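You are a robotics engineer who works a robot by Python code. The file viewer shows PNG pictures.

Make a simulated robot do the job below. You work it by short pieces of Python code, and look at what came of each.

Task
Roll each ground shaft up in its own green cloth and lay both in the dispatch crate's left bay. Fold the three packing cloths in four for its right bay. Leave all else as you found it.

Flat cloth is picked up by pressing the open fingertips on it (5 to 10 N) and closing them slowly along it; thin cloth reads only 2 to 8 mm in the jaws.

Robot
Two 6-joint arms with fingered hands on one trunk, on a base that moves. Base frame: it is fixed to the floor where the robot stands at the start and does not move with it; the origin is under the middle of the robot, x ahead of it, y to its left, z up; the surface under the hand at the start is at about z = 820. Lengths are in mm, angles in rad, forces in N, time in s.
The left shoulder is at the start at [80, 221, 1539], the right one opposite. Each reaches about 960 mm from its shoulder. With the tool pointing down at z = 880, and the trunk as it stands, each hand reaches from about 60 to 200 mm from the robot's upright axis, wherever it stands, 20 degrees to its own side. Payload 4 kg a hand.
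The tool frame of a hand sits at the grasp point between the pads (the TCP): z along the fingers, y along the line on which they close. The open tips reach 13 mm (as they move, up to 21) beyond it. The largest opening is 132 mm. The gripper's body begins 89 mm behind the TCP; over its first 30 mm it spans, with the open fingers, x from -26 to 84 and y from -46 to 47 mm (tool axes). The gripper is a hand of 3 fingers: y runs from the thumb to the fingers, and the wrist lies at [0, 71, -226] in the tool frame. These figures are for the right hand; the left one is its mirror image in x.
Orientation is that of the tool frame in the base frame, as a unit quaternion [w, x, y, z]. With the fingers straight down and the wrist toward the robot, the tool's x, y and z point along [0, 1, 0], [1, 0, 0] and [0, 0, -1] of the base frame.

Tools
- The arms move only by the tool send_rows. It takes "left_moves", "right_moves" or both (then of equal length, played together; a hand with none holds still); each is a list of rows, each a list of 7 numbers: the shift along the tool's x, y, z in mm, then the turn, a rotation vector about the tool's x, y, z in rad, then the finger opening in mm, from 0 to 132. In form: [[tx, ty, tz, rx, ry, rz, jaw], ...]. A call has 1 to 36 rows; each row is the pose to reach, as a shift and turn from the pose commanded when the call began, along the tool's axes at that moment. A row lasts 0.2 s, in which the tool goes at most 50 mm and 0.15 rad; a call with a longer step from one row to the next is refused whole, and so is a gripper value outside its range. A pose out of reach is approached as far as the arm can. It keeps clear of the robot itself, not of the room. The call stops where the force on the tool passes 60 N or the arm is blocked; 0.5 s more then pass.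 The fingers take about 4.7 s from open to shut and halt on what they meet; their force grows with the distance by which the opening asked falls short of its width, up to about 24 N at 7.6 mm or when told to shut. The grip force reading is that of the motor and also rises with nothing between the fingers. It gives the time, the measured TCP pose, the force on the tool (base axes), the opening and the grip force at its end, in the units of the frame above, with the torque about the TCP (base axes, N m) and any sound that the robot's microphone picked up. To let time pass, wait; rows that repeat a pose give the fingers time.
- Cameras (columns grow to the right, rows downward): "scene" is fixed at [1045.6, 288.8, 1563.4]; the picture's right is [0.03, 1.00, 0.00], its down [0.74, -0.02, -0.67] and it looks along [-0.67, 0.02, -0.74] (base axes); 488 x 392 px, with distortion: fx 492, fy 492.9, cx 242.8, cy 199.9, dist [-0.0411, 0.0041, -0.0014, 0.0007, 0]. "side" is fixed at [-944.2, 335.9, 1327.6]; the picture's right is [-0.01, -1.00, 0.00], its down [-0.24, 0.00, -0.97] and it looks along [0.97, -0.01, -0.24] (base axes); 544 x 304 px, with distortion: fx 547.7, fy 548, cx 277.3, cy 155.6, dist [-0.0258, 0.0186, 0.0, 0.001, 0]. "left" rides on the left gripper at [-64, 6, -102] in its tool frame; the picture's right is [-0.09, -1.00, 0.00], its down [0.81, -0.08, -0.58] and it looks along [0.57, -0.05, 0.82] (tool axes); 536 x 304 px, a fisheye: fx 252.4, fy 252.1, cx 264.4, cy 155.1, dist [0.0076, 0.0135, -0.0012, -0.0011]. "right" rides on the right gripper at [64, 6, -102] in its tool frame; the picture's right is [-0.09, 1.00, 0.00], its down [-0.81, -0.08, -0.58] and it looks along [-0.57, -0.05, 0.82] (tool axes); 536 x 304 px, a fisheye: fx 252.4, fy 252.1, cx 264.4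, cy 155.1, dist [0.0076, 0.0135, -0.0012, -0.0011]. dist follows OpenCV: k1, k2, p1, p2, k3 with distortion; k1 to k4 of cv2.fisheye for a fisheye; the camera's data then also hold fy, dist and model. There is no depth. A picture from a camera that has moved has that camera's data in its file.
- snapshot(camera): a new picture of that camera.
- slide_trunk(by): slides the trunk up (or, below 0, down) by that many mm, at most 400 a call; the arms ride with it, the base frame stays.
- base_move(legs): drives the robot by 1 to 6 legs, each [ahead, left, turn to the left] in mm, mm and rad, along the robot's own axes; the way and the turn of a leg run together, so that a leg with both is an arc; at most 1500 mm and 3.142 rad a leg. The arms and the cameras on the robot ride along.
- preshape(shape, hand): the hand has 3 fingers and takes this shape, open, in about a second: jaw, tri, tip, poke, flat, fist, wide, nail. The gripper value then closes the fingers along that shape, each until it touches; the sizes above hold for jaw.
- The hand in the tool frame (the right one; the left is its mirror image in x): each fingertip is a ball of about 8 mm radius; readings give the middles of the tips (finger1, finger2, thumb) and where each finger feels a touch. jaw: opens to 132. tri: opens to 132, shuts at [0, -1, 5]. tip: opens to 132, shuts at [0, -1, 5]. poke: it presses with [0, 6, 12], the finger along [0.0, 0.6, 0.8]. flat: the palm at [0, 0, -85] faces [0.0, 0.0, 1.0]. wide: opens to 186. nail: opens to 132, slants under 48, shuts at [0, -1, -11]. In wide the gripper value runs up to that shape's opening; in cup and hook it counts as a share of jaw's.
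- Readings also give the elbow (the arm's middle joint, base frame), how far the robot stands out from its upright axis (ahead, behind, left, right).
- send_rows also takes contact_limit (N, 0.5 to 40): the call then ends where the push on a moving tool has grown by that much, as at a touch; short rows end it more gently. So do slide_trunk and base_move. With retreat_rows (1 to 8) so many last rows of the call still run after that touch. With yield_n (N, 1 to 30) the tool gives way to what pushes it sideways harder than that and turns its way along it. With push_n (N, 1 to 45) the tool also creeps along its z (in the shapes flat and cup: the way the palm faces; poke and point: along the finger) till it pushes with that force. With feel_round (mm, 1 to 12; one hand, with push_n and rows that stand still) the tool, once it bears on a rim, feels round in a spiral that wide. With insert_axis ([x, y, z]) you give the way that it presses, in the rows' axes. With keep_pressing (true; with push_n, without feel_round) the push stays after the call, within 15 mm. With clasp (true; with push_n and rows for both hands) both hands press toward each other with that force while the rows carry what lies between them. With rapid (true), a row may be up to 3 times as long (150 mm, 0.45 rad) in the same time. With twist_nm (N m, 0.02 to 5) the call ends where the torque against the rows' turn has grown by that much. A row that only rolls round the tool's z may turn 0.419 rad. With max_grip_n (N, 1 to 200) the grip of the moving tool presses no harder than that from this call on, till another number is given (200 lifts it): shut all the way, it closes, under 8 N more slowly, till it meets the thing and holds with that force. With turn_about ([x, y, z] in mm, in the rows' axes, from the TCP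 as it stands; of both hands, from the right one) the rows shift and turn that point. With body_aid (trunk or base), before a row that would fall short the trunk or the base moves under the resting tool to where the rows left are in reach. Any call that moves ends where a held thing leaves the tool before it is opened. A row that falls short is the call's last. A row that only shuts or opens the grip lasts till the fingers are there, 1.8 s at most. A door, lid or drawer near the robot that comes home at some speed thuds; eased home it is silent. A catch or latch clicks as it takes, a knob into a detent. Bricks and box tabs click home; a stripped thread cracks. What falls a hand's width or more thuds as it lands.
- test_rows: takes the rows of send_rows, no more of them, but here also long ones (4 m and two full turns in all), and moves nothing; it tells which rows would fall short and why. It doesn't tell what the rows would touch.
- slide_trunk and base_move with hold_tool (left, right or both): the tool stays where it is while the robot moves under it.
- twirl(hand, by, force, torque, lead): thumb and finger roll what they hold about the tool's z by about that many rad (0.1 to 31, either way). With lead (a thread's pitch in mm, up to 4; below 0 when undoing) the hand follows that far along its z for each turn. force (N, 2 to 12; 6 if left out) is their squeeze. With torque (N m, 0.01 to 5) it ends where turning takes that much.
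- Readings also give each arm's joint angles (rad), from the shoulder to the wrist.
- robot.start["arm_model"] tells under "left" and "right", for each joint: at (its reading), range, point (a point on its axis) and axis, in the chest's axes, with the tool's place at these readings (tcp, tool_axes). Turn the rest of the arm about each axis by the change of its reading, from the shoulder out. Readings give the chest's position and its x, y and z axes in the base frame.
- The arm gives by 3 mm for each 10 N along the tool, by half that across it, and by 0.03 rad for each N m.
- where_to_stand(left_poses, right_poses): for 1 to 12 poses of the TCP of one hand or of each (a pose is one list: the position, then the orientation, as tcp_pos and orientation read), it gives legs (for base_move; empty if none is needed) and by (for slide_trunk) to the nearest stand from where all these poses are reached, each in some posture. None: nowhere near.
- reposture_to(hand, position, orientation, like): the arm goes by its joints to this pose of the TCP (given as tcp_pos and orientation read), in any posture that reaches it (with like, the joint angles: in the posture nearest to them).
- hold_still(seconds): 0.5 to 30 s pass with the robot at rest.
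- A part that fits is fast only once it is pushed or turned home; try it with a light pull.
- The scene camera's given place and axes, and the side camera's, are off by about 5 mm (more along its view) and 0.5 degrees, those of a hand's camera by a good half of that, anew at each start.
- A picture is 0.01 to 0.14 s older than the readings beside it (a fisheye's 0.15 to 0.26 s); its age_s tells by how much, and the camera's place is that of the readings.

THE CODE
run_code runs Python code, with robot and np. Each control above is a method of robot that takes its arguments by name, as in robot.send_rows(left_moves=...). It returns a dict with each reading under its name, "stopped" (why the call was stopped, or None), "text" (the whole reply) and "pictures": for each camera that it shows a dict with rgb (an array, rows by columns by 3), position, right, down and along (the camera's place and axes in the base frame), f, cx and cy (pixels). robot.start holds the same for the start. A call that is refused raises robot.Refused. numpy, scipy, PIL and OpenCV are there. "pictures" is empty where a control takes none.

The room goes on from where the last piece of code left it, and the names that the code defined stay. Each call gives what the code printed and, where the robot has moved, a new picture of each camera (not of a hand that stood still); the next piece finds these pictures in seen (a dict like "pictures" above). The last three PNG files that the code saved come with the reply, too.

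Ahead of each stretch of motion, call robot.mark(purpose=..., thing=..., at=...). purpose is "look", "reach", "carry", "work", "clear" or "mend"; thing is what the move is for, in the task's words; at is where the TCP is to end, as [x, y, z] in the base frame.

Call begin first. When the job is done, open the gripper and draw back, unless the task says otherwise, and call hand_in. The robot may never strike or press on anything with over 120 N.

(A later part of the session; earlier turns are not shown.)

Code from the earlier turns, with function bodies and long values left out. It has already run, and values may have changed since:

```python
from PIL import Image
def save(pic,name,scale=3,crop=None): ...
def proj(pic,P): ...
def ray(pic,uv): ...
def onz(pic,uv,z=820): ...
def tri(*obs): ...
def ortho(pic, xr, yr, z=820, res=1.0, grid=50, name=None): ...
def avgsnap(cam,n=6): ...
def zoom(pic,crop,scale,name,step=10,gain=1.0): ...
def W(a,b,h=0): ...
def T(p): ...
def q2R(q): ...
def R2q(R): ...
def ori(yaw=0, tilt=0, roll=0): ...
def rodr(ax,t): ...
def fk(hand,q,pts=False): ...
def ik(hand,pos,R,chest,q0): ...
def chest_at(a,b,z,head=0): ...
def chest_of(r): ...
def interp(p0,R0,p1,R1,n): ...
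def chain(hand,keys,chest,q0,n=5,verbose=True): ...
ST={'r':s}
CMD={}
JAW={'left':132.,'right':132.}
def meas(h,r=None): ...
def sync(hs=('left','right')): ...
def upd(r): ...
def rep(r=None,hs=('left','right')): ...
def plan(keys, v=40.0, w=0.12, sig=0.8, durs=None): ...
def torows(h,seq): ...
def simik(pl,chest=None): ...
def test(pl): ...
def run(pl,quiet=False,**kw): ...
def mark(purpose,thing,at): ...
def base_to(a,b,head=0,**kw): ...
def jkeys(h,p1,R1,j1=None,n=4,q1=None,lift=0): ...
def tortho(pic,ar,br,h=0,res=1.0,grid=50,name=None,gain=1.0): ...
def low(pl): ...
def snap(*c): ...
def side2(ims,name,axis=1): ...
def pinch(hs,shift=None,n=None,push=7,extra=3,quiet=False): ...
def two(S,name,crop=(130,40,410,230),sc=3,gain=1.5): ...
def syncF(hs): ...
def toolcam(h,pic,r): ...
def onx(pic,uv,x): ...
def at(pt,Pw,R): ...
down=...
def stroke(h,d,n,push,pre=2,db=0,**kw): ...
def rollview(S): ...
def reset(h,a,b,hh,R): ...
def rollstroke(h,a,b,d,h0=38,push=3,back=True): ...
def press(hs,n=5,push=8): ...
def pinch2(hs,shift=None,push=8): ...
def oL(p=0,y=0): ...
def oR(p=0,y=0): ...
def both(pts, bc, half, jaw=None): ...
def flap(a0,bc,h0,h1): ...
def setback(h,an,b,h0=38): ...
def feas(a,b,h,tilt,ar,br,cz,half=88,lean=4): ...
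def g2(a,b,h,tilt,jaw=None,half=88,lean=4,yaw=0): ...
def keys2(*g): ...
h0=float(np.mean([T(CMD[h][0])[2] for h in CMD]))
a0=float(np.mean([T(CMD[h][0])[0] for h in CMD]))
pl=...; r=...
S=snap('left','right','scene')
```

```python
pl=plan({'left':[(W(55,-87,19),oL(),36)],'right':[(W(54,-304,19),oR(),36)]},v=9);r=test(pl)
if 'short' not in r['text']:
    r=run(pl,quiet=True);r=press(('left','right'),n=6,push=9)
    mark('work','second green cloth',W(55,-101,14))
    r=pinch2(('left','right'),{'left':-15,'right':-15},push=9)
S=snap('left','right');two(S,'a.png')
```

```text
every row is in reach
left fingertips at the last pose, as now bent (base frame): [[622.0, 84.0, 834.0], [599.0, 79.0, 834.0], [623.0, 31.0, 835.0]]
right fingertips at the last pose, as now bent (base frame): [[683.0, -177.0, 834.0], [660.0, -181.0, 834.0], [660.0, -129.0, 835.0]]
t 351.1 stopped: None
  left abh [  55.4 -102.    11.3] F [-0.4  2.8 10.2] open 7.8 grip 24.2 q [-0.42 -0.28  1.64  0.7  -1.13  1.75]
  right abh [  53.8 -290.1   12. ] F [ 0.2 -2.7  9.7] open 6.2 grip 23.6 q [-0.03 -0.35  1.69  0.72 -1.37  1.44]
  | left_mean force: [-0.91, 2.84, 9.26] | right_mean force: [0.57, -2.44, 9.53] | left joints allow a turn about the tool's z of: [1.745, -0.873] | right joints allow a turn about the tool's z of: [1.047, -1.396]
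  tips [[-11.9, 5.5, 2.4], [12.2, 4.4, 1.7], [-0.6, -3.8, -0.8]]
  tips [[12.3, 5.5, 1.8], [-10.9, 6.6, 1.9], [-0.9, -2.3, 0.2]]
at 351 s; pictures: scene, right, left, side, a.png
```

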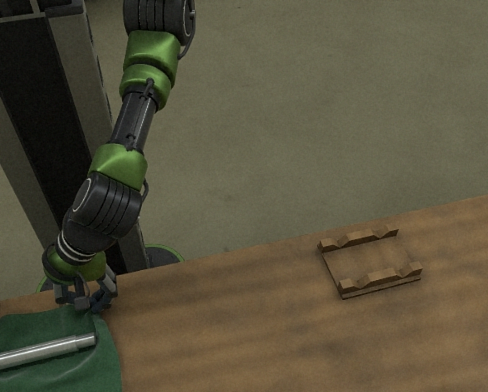

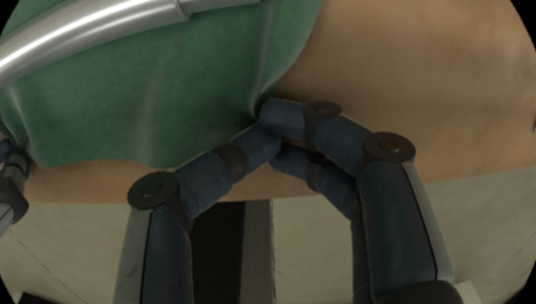

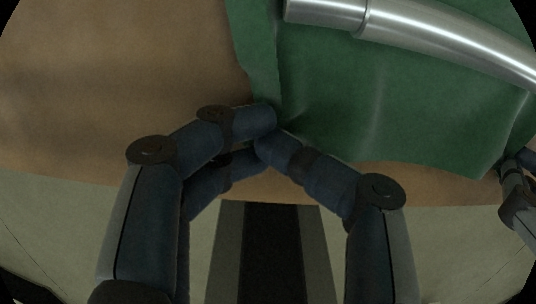

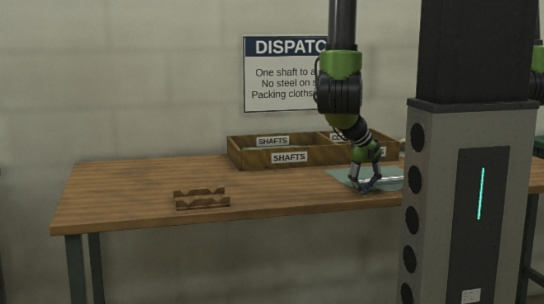

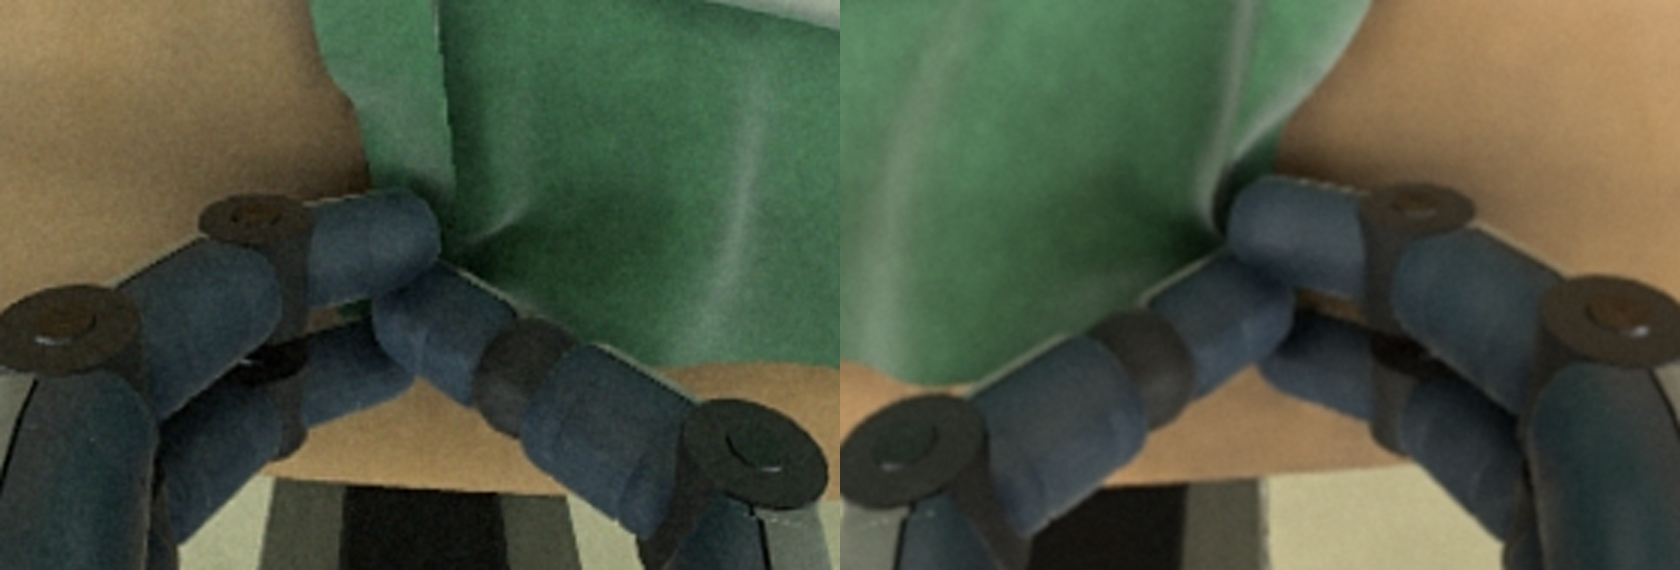

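```python
pts=[(-62,30),(-44,50),(-24,60),(-8,63),(12,55),(26,41),(33,31),(35,24)]
hs=np.interp(range(8),[0,3,7],[96,107,112])
pl=plan(both([(124+p[0],p[1],0,hs[i]) for i,p in enumerate(pts)],-197,0),v=10,sig=.6);r=test(pl)
if 'short' not in r['text']:
    mark('work','second green cloth',pl['left'][-1][0]);r=run(pl)
S=snap('left','right','scene');two(S,'a.png',crop=(60,0,476,260),sc=2)
```

```text
every row is in reach
left fingertips at the last pose, as now bent (base frame): [[727.0, 92.0, 840.0], [704.0, 86.0, 840.0], [717.0, 81.0, 843.0]]
right fingertips at the last pose, as now bent (base frame): [[782.0, -136.0, 840.0], [759.0, -143.0, 840.0], [768.0, -131.0, 842.0]]
t 352.8 stopped: stopped in row 7 (left hand): the held thing left the tool; the commanded pose is now the measured one
  left abh [ 81.2 -96.6  48.2] F [-0.2  0.7 -0.8] open 0.0 grip 18.7 q [-0.36 -0.25  1.72  0.68 -1.27  1.79]
  right abh [  80.6 -297.    48.4] F [-0.2  0.3 -0.3] open 0.0 grip 19.6 q [ 0.   -0.3   1.77  0.7  -1.48  1.51]
  | left joints allow a turn about the tool's z of: [1.222, -0.873] | right joints allow a turn about the tool's z of: [1.222, -0.873] | stopped in row 7 (left hand): the held thing left the tool; the commanded pose is now the measured one
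at 353 s; pictures: scene, right, left, side, a.png
```

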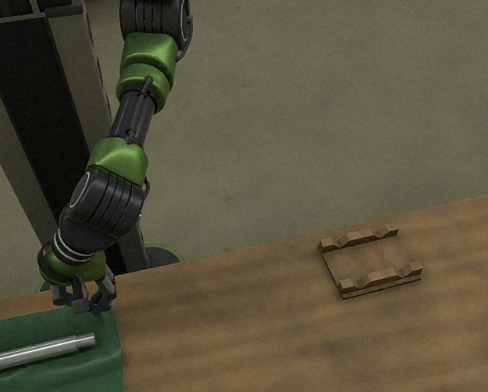

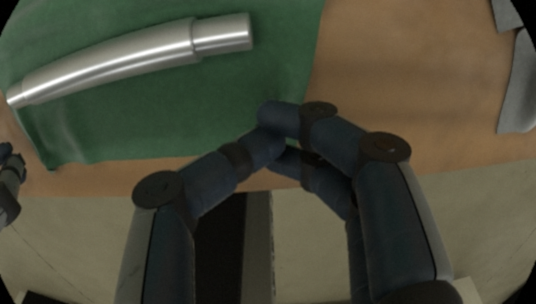

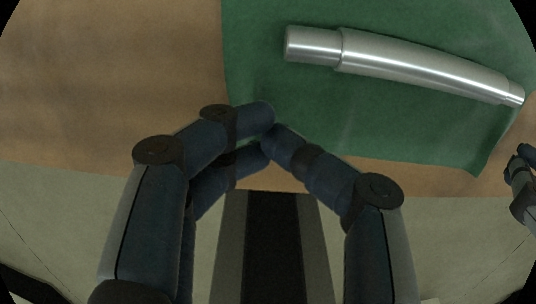

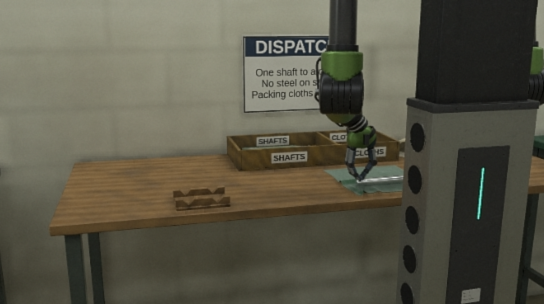

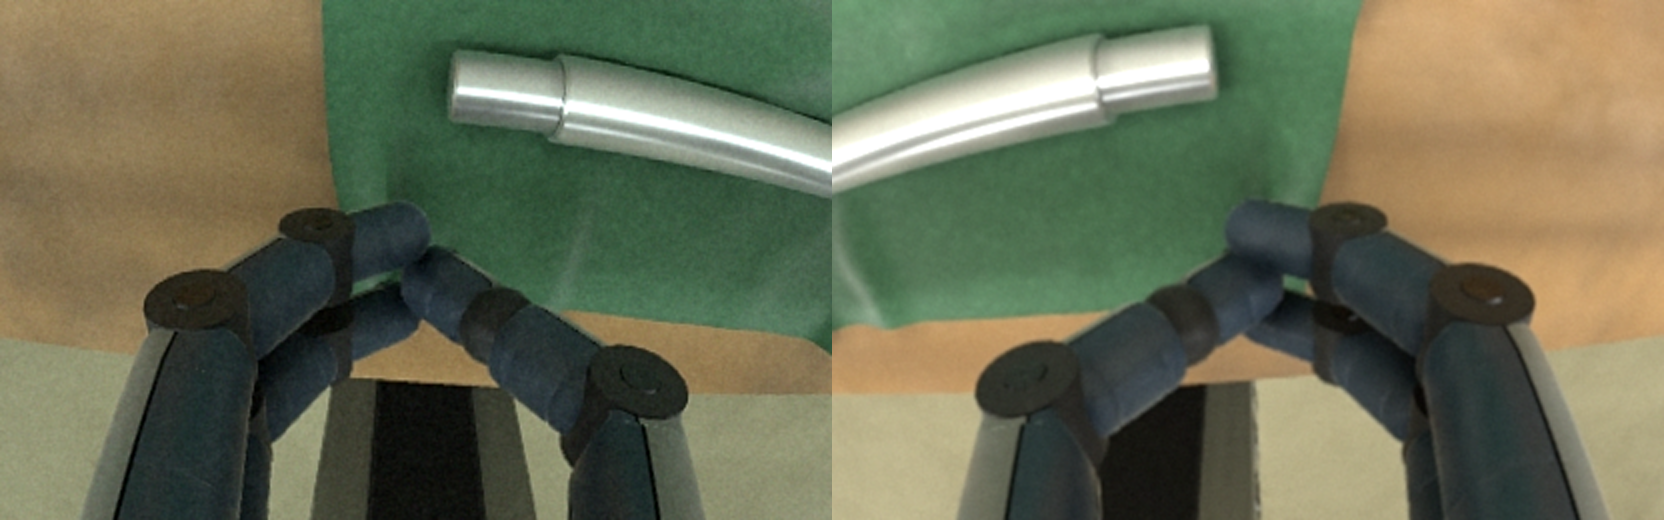

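```python
import inspect
S=snap('left','right','scene','side')
two(S,'cur.png')
```

```text
at 353 s; pictures: cur.png
```

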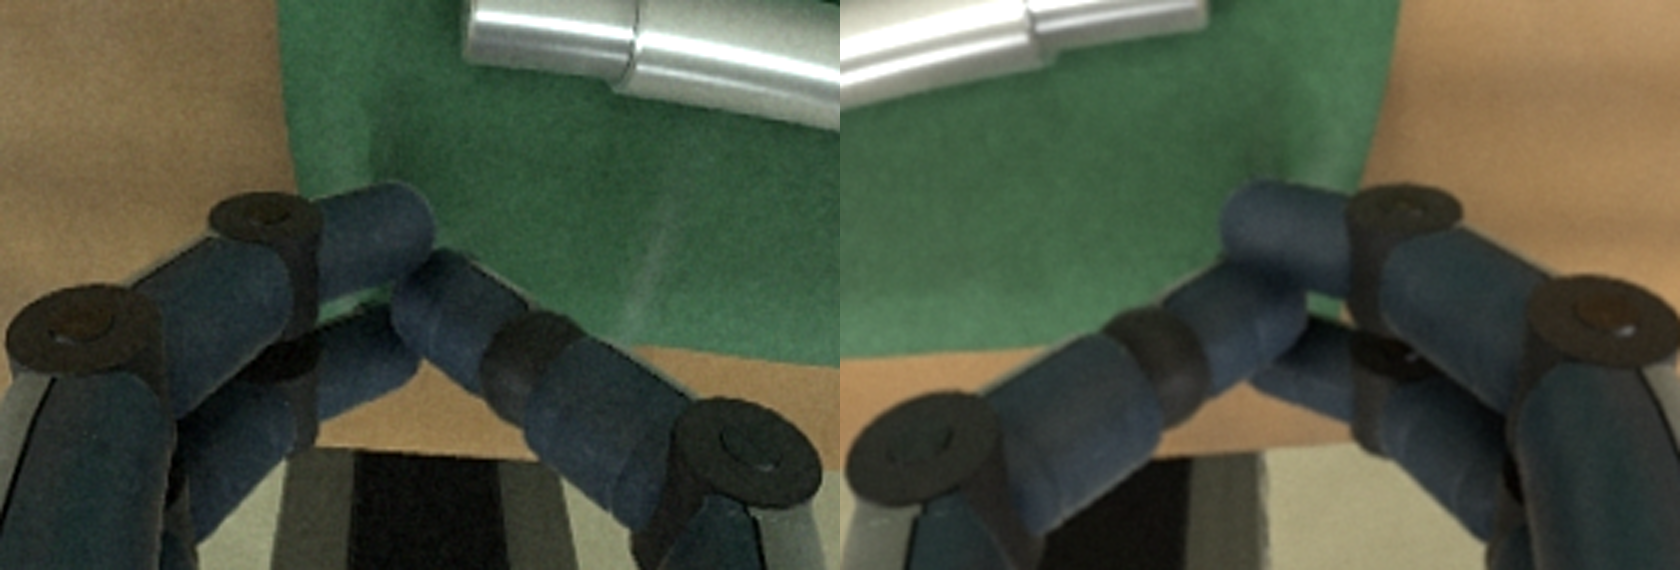

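```python
ims=[tortho(S['scene'],(-10,260),(-400,0),0,.6,50,gain=1.2),tortho(S['left'],(-10,260),(-250,0),0,.6,50,gain=1.4),tortho(S['right'],(-10,260),(-400,-150),0,.6,50,gain=1.2)]
side2(ims,'o.png')
Image.fromarray(S['scene']['rgb']).resize((976,784)).save('sc.png')
rep()
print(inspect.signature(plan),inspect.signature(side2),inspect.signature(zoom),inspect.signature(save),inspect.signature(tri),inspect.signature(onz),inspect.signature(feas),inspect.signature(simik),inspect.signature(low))
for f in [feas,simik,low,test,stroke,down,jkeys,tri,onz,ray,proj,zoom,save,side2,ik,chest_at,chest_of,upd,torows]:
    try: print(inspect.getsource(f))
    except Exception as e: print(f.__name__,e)
```

```text
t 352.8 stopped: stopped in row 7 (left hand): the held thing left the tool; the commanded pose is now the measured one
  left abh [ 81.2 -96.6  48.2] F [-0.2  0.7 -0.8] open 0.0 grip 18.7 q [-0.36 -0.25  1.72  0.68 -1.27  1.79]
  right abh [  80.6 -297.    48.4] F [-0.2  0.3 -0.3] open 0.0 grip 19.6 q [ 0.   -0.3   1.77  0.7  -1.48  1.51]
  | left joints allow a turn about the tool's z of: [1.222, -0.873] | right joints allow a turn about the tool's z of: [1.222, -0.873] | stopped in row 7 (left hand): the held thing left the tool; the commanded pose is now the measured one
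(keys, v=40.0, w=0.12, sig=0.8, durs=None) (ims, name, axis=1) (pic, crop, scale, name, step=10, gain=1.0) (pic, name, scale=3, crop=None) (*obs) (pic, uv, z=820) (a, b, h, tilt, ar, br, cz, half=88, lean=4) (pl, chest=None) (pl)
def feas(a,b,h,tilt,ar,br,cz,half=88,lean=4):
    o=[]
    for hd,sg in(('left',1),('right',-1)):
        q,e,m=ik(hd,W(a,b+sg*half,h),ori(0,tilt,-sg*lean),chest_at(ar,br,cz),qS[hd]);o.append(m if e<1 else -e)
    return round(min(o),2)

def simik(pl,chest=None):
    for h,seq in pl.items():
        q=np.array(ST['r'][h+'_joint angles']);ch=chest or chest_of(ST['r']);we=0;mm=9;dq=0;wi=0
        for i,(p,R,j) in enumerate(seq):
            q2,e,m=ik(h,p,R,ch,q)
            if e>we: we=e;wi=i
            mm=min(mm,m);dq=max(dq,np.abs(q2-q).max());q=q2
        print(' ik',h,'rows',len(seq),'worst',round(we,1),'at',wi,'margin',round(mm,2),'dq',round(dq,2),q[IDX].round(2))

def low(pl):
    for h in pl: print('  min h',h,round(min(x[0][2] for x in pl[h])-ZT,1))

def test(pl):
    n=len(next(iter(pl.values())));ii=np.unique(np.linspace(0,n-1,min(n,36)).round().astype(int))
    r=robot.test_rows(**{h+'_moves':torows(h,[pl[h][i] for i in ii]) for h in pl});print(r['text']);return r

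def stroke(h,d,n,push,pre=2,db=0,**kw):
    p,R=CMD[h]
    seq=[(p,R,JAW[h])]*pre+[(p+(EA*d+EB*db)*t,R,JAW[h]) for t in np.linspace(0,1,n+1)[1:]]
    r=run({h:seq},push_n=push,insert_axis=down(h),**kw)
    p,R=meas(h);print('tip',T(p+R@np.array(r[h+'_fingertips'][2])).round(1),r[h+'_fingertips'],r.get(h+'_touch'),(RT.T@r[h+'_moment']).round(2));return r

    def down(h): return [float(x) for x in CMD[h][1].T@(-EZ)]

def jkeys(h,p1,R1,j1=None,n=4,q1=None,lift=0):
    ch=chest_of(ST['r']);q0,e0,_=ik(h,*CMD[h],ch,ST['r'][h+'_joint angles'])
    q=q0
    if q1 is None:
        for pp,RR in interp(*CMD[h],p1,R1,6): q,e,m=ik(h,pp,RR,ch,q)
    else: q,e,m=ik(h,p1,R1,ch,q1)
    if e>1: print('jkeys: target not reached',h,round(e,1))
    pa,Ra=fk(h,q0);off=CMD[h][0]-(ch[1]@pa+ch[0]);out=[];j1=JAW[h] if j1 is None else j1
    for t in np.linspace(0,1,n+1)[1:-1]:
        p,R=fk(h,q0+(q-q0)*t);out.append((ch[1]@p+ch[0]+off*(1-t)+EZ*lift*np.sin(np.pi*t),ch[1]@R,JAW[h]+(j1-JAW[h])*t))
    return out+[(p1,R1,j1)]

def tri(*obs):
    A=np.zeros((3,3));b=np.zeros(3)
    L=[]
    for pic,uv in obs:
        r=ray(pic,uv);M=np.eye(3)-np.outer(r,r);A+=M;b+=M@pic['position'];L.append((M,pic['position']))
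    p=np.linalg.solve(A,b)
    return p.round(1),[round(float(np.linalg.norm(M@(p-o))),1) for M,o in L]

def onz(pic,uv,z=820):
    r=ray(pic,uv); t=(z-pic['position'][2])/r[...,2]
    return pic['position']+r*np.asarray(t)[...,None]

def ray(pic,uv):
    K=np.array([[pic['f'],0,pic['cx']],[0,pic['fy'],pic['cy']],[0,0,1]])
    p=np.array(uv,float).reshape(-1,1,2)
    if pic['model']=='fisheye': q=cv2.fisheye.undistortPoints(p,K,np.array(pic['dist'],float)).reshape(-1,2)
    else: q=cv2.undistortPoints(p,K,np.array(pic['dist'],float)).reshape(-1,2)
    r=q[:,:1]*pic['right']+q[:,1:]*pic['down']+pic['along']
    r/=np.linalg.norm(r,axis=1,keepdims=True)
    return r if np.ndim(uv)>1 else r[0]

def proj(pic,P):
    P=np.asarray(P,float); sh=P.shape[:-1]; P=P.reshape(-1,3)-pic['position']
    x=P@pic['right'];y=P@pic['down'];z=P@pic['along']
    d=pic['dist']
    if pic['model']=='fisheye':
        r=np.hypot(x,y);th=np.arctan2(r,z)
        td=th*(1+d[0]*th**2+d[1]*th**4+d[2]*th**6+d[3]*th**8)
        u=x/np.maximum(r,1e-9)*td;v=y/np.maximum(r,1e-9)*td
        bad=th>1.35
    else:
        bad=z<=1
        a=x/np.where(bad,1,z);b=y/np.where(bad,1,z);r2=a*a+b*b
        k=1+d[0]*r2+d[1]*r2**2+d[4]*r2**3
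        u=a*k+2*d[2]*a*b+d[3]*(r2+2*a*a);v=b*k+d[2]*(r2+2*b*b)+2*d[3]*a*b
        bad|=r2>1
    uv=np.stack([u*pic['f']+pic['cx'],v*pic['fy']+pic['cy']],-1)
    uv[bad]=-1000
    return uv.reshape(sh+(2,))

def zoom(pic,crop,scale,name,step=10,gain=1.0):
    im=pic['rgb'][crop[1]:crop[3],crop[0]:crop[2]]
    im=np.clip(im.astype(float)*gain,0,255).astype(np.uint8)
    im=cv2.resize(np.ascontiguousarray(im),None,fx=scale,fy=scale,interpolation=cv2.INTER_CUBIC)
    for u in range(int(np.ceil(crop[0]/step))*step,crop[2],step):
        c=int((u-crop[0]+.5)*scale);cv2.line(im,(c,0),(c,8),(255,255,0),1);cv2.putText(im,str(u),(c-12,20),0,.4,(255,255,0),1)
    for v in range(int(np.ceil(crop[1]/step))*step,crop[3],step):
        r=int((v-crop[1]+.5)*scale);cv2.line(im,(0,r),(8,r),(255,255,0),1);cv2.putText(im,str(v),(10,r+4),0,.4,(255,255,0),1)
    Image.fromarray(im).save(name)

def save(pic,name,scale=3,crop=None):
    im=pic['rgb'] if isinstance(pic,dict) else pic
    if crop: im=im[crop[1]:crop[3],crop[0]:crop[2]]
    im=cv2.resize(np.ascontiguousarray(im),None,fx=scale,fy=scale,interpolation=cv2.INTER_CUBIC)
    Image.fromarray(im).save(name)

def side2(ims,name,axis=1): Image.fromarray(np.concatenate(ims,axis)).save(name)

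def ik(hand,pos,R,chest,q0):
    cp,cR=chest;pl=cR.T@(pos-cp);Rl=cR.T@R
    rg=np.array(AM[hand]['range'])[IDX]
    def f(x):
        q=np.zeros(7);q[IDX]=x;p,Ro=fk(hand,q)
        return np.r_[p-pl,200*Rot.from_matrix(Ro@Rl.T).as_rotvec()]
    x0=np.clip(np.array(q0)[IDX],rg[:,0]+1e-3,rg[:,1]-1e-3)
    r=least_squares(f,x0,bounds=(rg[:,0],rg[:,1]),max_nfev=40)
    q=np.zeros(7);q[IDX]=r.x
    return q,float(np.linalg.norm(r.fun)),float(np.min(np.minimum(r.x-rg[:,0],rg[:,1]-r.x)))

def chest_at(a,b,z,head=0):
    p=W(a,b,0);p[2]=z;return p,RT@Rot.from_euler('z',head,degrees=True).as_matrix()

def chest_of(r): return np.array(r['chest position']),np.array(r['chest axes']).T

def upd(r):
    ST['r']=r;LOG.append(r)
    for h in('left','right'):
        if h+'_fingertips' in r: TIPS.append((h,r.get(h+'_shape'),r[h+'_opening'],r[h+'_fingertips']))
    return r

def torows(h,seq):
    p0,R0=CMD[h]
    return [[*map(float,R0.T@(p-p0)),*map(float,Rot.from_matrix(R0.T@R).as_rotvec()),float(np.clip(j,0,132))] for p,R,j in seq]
at 353 s; pictures: o.png, sc.png
```

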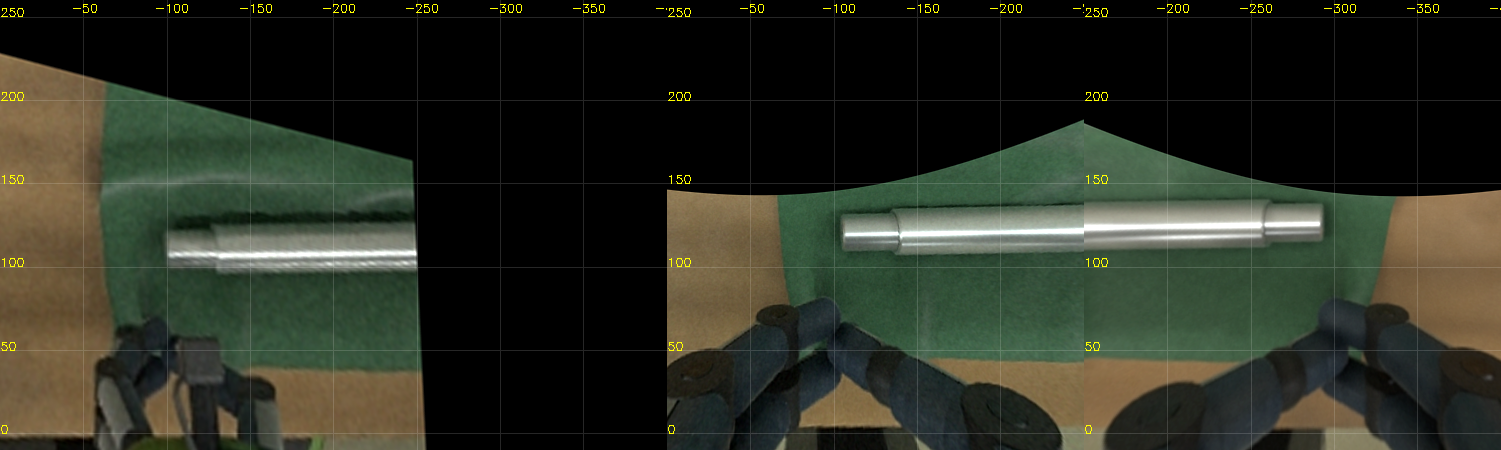

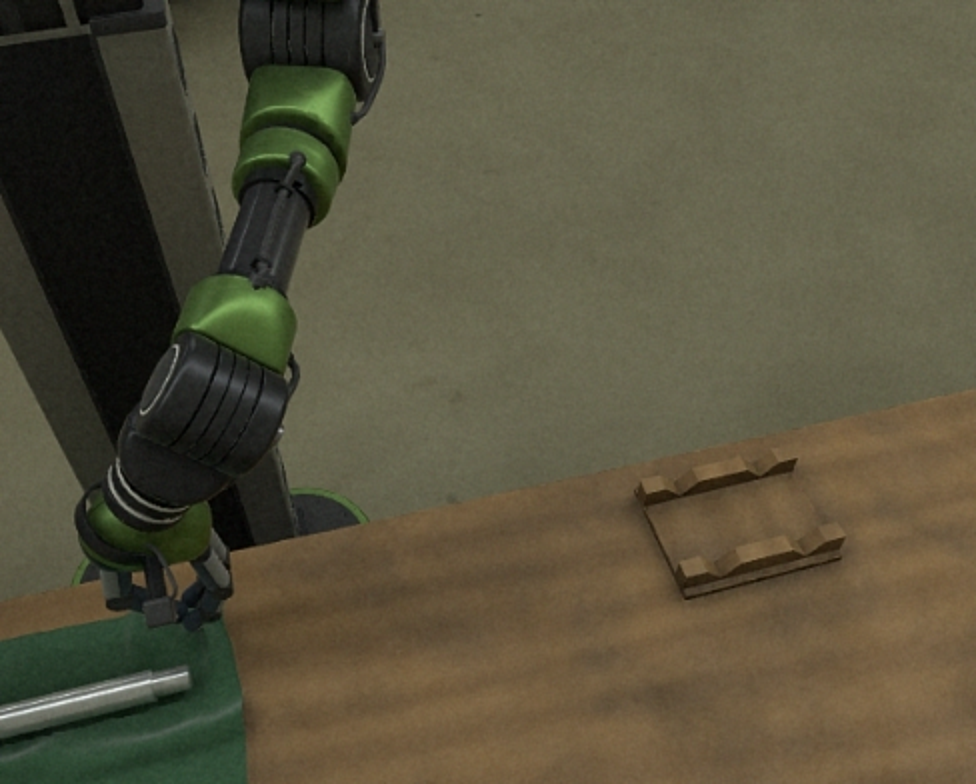

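```python
mark('mend','near corners of the second green cloth',W(62,-92,34))
pl=plan({'left':[(W(62,-91,36),oL(),44)],'right':[(W(62,-304,36),oR(),44)]},v=10)
run(pl)
S=snap('left','right')
two(S,'cur.png')
side2([tortho(S['left'],(-10,140),(-180,-20),0,.3,25,gain=1.4),tortho(S['right'],(-10,140),(-380,-220),0,.3,25,gain=1.2)],'o.png')
for h in('left','right'):
    p,R=meas(h);print(h,[T(p+R@np.array(t)).round(1) for t in ST['r'][h+'_fingertips']])
```

```text
t 355.6 stopped: None
  left abh [ 61.5 -90.7  36.2] F [-0.1  0.  -0.4] open 44.0 grip 0.0 q [-0.37 -0.3   1.73  0.69 -1.22  1.76]
  right abh [  61.5 -304.2   36.3] F [ 0.3  0.3 -0.7] open 42.8 grip 0.1 q [ 0.03 -0.35  1.76  0.7  -1.47  1.45]
  | left joints allow a turn about the tool's z of: [1.396, -0.873] | right joints allow a turn about the tool's z of: [1.222, -1.047]
left [array([ 74.3, -60.3,  31.6]), array([ 48.8, -61. ,  29.9]), array([  61.8, -121.8,   31.7])]
right [array([  73.5, -333.7,   30.7]), array([  50.2, -333.9,   30.1]), array([  61.5, -273.1,   33.2])]
at 356 s; pictures: scene, right, left, side, cur.png, o.png
```

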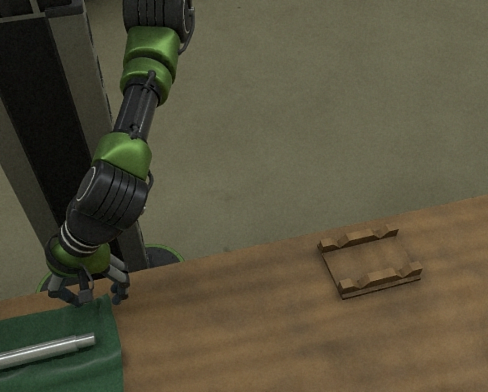

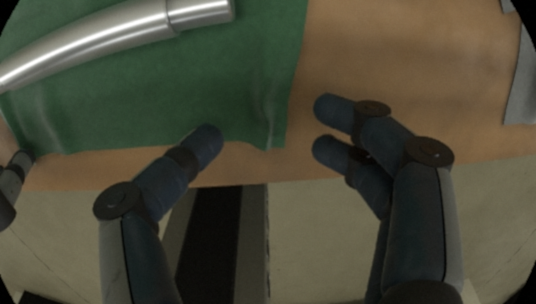

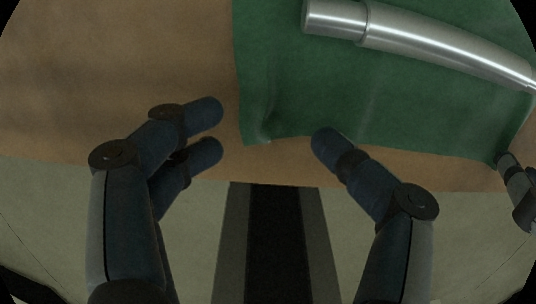

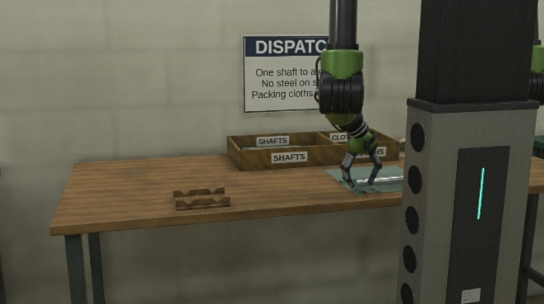

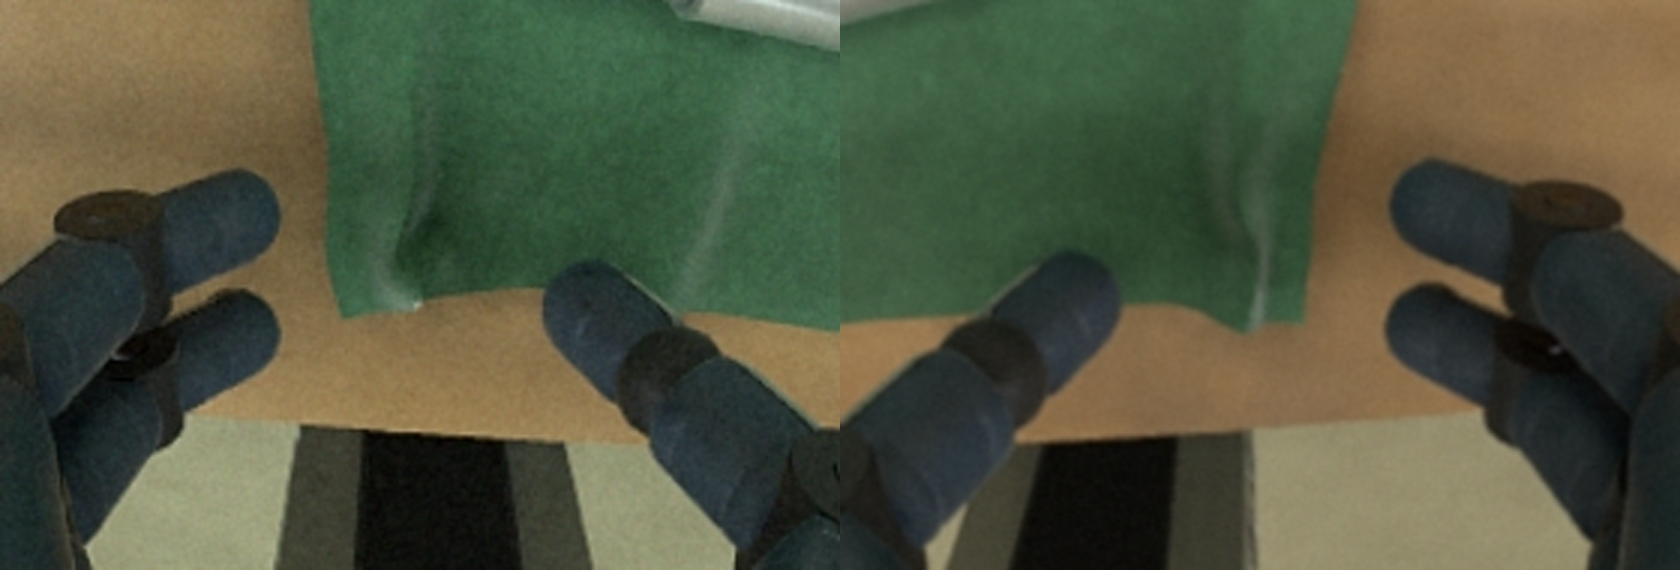

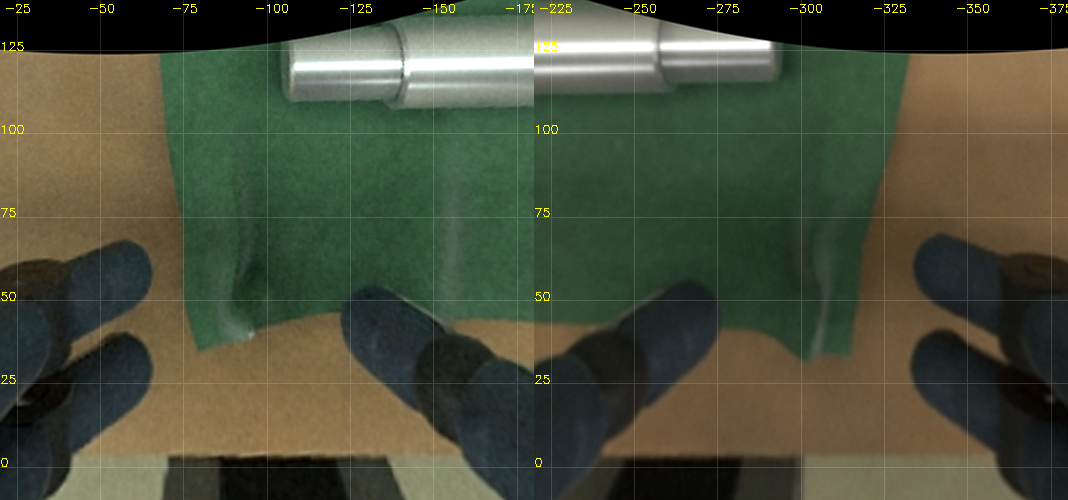

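```python
mark('reach','near corners of the second green cloth',W(59,-98,15))
pl=plan({'left':[(W(59,-98,19),oL(),36)],'right':[(W(59,-296.5,19),oR(),36)]},v=8,sig=.5)
run(pl,quiet=True)
hs=['left','right']
r=press(hs,n=5,push=9);rep(r)
for h in hs:
    p,R=meas(h);print(h,[T(p+R@np.array(t)).round(1) for t in ST['r'][h+'_fingertips']])
syncF(hs)
r=pinch2(hs,{'left':-8,'right':-8},push=8)
S=snap('left','right')
two(S,'cur.png')
```

```text
t 358.5 stopped: None
  left abh [ 58.8 -98.6  14.5] F [-0.7  0.7 11.1] open 36.5 grip 0.0 q [-0.4  -0.28  1.64  0.71 -1.15  1.73]
  right abh [  58.7 -296.2   14.6] F [-1.7 -1.2 12.4] open 36.2 grip 0.0 q [-0.   -0.34  1.68  0.72 -1.4   1.43]
  | left_mean force: [-0.9, 0.33, 7.15] | left_touch: [-, [12.8, 25.2, 13.7], -] | right_mean force: [-0.62, -0.57, 7.41] | right_touch: [[11.6, 25.8, 14.3], [-12.8, 25.7, 13.9], -] | left joints allow a turn about the tool's z of: [1.745, -0.873] | right joints allow a turn about the tool's z of: [1.222, -1.396]
left [array([ 71.4, -72.4,   8.7]), array([ 46.4, -72.6,   9.2]), array([  58.8, -124.2,   10.6])]
right [array([  70.8, -322.3,    9.7]), array([  46.7, -322.2,    9.6]), array([  59.3, -270.4,   10.7])]
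stop: stopped in row 2 (right hand): the held thing left the tool; the commanded pose is now the measured one
t 364.3 stopped: None
  left abh [  59.2 -103.3   11.9] F [-0.8  2.8  7.5] open 7.8 grip 24.2 q [-0.42 -0.27  1.63  0.7  -1.14  1.75]
  right abh [  58.2 -288.1   11.8] F [-0.3 -3.4  8.4] open 7.5 grip 24.4 q [-0.04 -0.34  1.68  0.72 -1.36  1.45]
  | left_mean force: [-1.32, 2.4, 7.51] | left_touch: [-, [12.0, 4.8, 11.8], -] | right_mean force: [0.27, -3.24, 8.3] | right_touch: [[8.9, 4.3, 12.1], [-12.9, 4.2, 11.2], -] | left joints allow a turn about the tool's z of: [1.745, -0.873] | right joints allow a turn about the tool's z of: [1.047, -1.396]
  tips [[-11.4, 6.2, 3.6], [11.7, 7.3, 2.9], [-0.3, -5.2, 0.0]]
  tips [[12.0, 6.0, 3.1], [-11.6, 7.9, 3.4], [0.1, -6.1, 0.1]]
at 365 s; pictures: scene, right, left, side, cur.png
```

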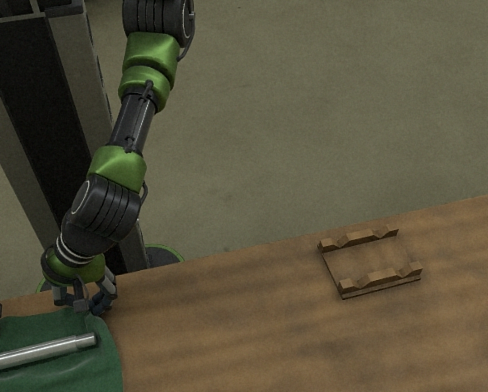

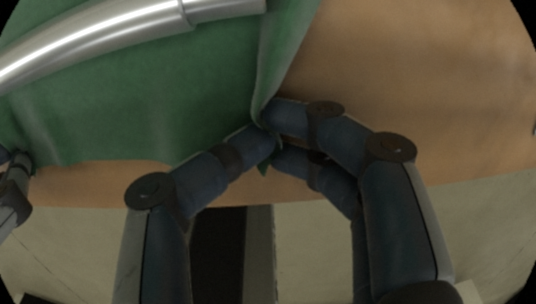

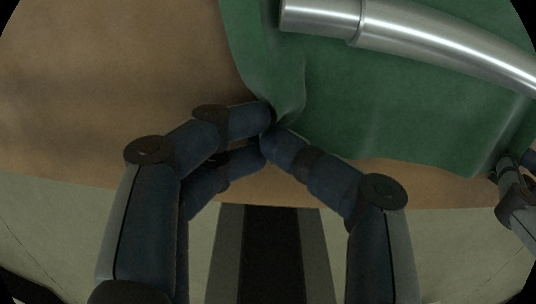

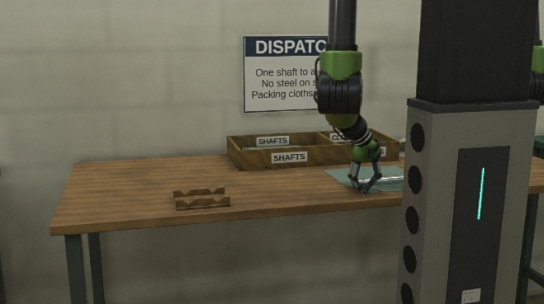

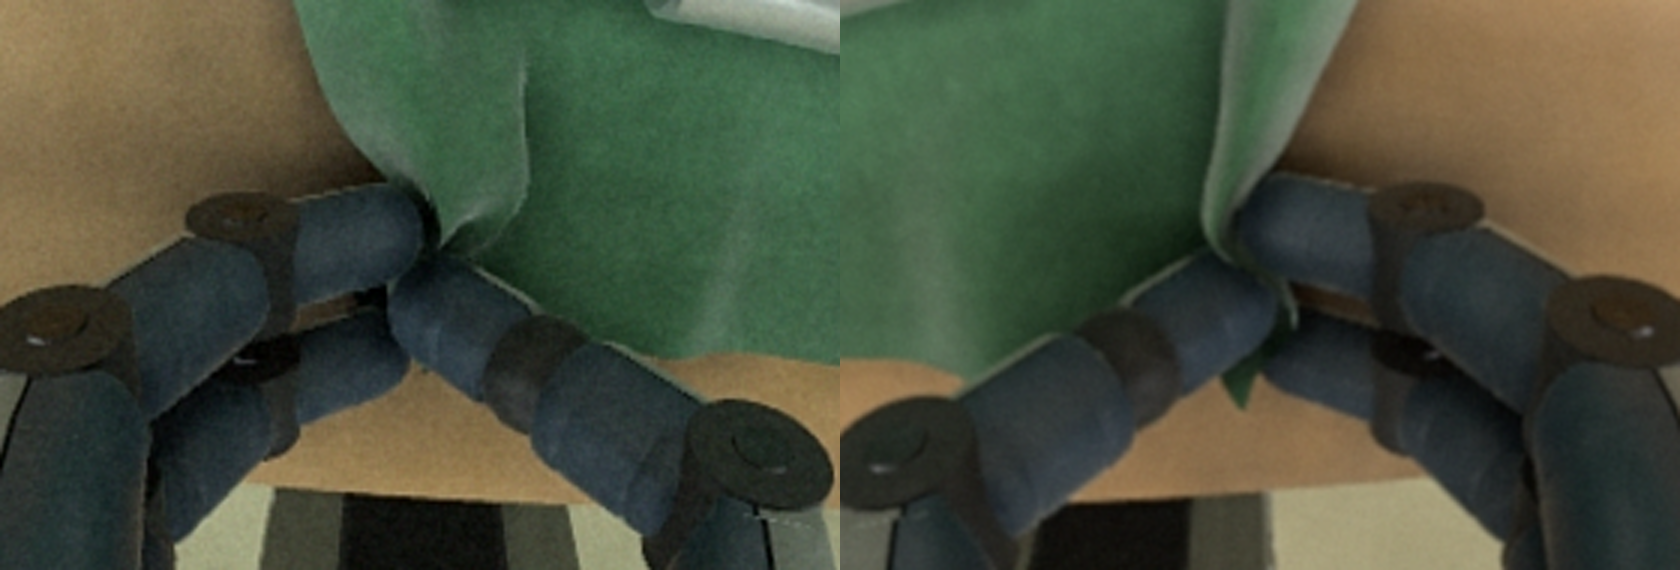

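```python
a0=124;bc=-196.5
pts=[(-62,30),(-44,50),(-24,60),(-8,63),(12,55),(26,41),(33,31),(35,24)]
hf=np.interp(range(8),[0,3,7],[93,100,103])
pl=plan(both([(a0+p[0],p[1],0,hf[i]) for i,p in enumerate(pts)],bc,0),v=10,sig=.6)
simik(pl)
mark('work','second green cloth: fold the near edge over the shaft',W(a0+35,bc+103,24))
r=run(pl)
S=snap('left','right')
two(S,'cur.png',crop=(60,0,480,260),sc=2)
```

```text
ik left rows 17 worst 0.0 at 0 margin 0.68 dq 0.04 [-0.27 -0.03  1.44  0.71 -1.27  1.67]
 ik right rows 17 worst 0.0 at 16 margin 0.48 dq 0.04 [ 0.   -0.07  1.48  0.7  -1.45  1.46]
t 368.6 stopped: None
  left abh [160.3 -93.5  23.9] F [ 1.5 -2.3  4.2] open 6.0 grip 24.3 q [-0.28 -0.05  1.46  0.71 -1.27  1.67]
  right abh [ 160.5 -298.4   24.3] F [1.2 3.7 2.6] open 6.0 grip 23.9 q [ 0.01 -0.08  1.49  0.71 -1.46  1.47]
  | left joints allow a turn about the tool's z of: [1.571, -1.047] | right joints allow a turn about the tool's z of: [1.222, -1.222]
at 369 s; pictures: scene, right, left, side, cur.png
```

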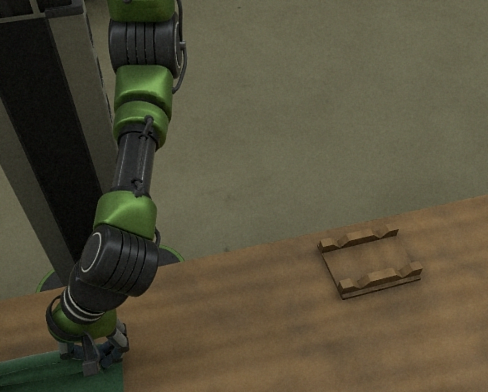

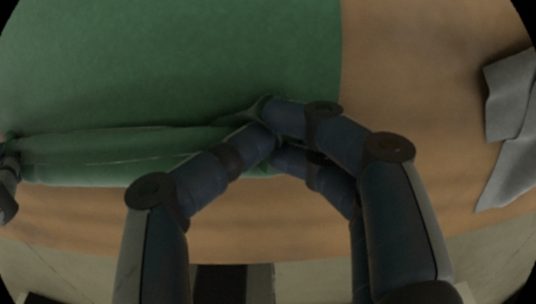

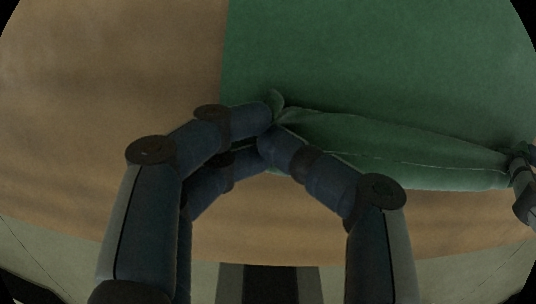

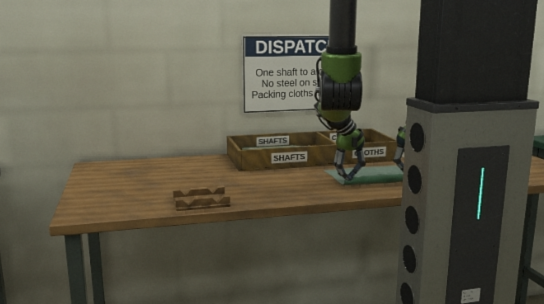

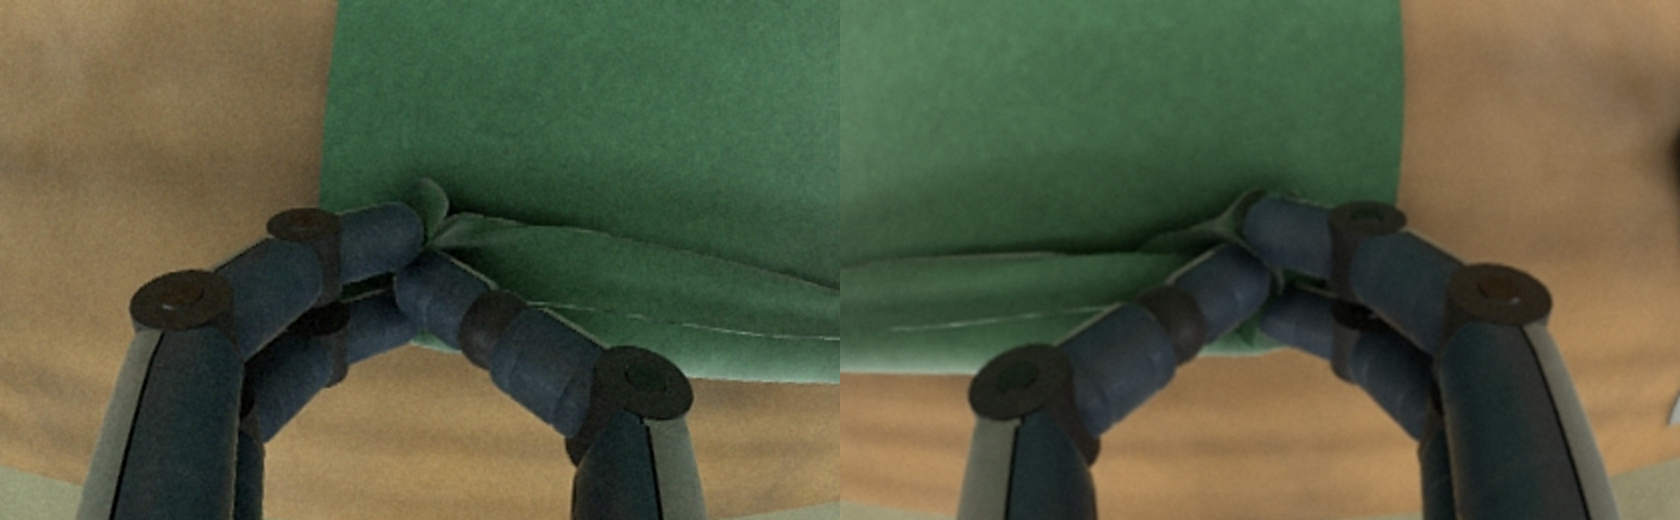

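```python
syncF(hs)
mark('clear','second green cloth',W(172,bc+115,72))
pl=plan(both([(163,25,0,108)],bc,0,jaw=16),v=10,sig=0)
pl=plan({'left':[(W(163,bc+108,25),oL(),15),(W(168,bc+114,28),oL(),30),(W(172,bc+116,72),oL(),30)],
         'right':[(W(163,bc-108,25),oR(),15),(W(168,bc-114,28),oR(),30),(W(172,bc-116,72),oR(),30)]},v=[10,10,12],sig=.5)
r=run(pl)
S=snap('left','right','scene')
two(S,'cur.png',crop=(0,0,536,260),sc=1.6)
side2([tortho(S['left'],(60,240),(-260,-30),12,.4,25,gain=1.5),tortho(S['right'],(60,240),(-370,-140),12,.4,25,gain=1.3)],'o.png')
```

```text
t 371.3 stopped: None
  left abh [170.9 -80.8  71.5] F [-0.4  0.7 -0.8] open 30.0 grip 0.2 q [-0.24 -0.05  1.61  0.69 -1.41  1.74]
  right abh [ 171.1 -312.6   71.1] F [-0.3  0.3 -0.5] open 29.0 grip 0.1 q [ 0.04 -0.08  1.63  0.69 -1.58  1.53]
  | left joints allow a turn about the tool's z of: [1.047, -1.047] | right joints allow a turn about the tool's z of: [1.222, -0.698]
at 371 s; pictures: scene, right, left, side, cur.png, o.png
```

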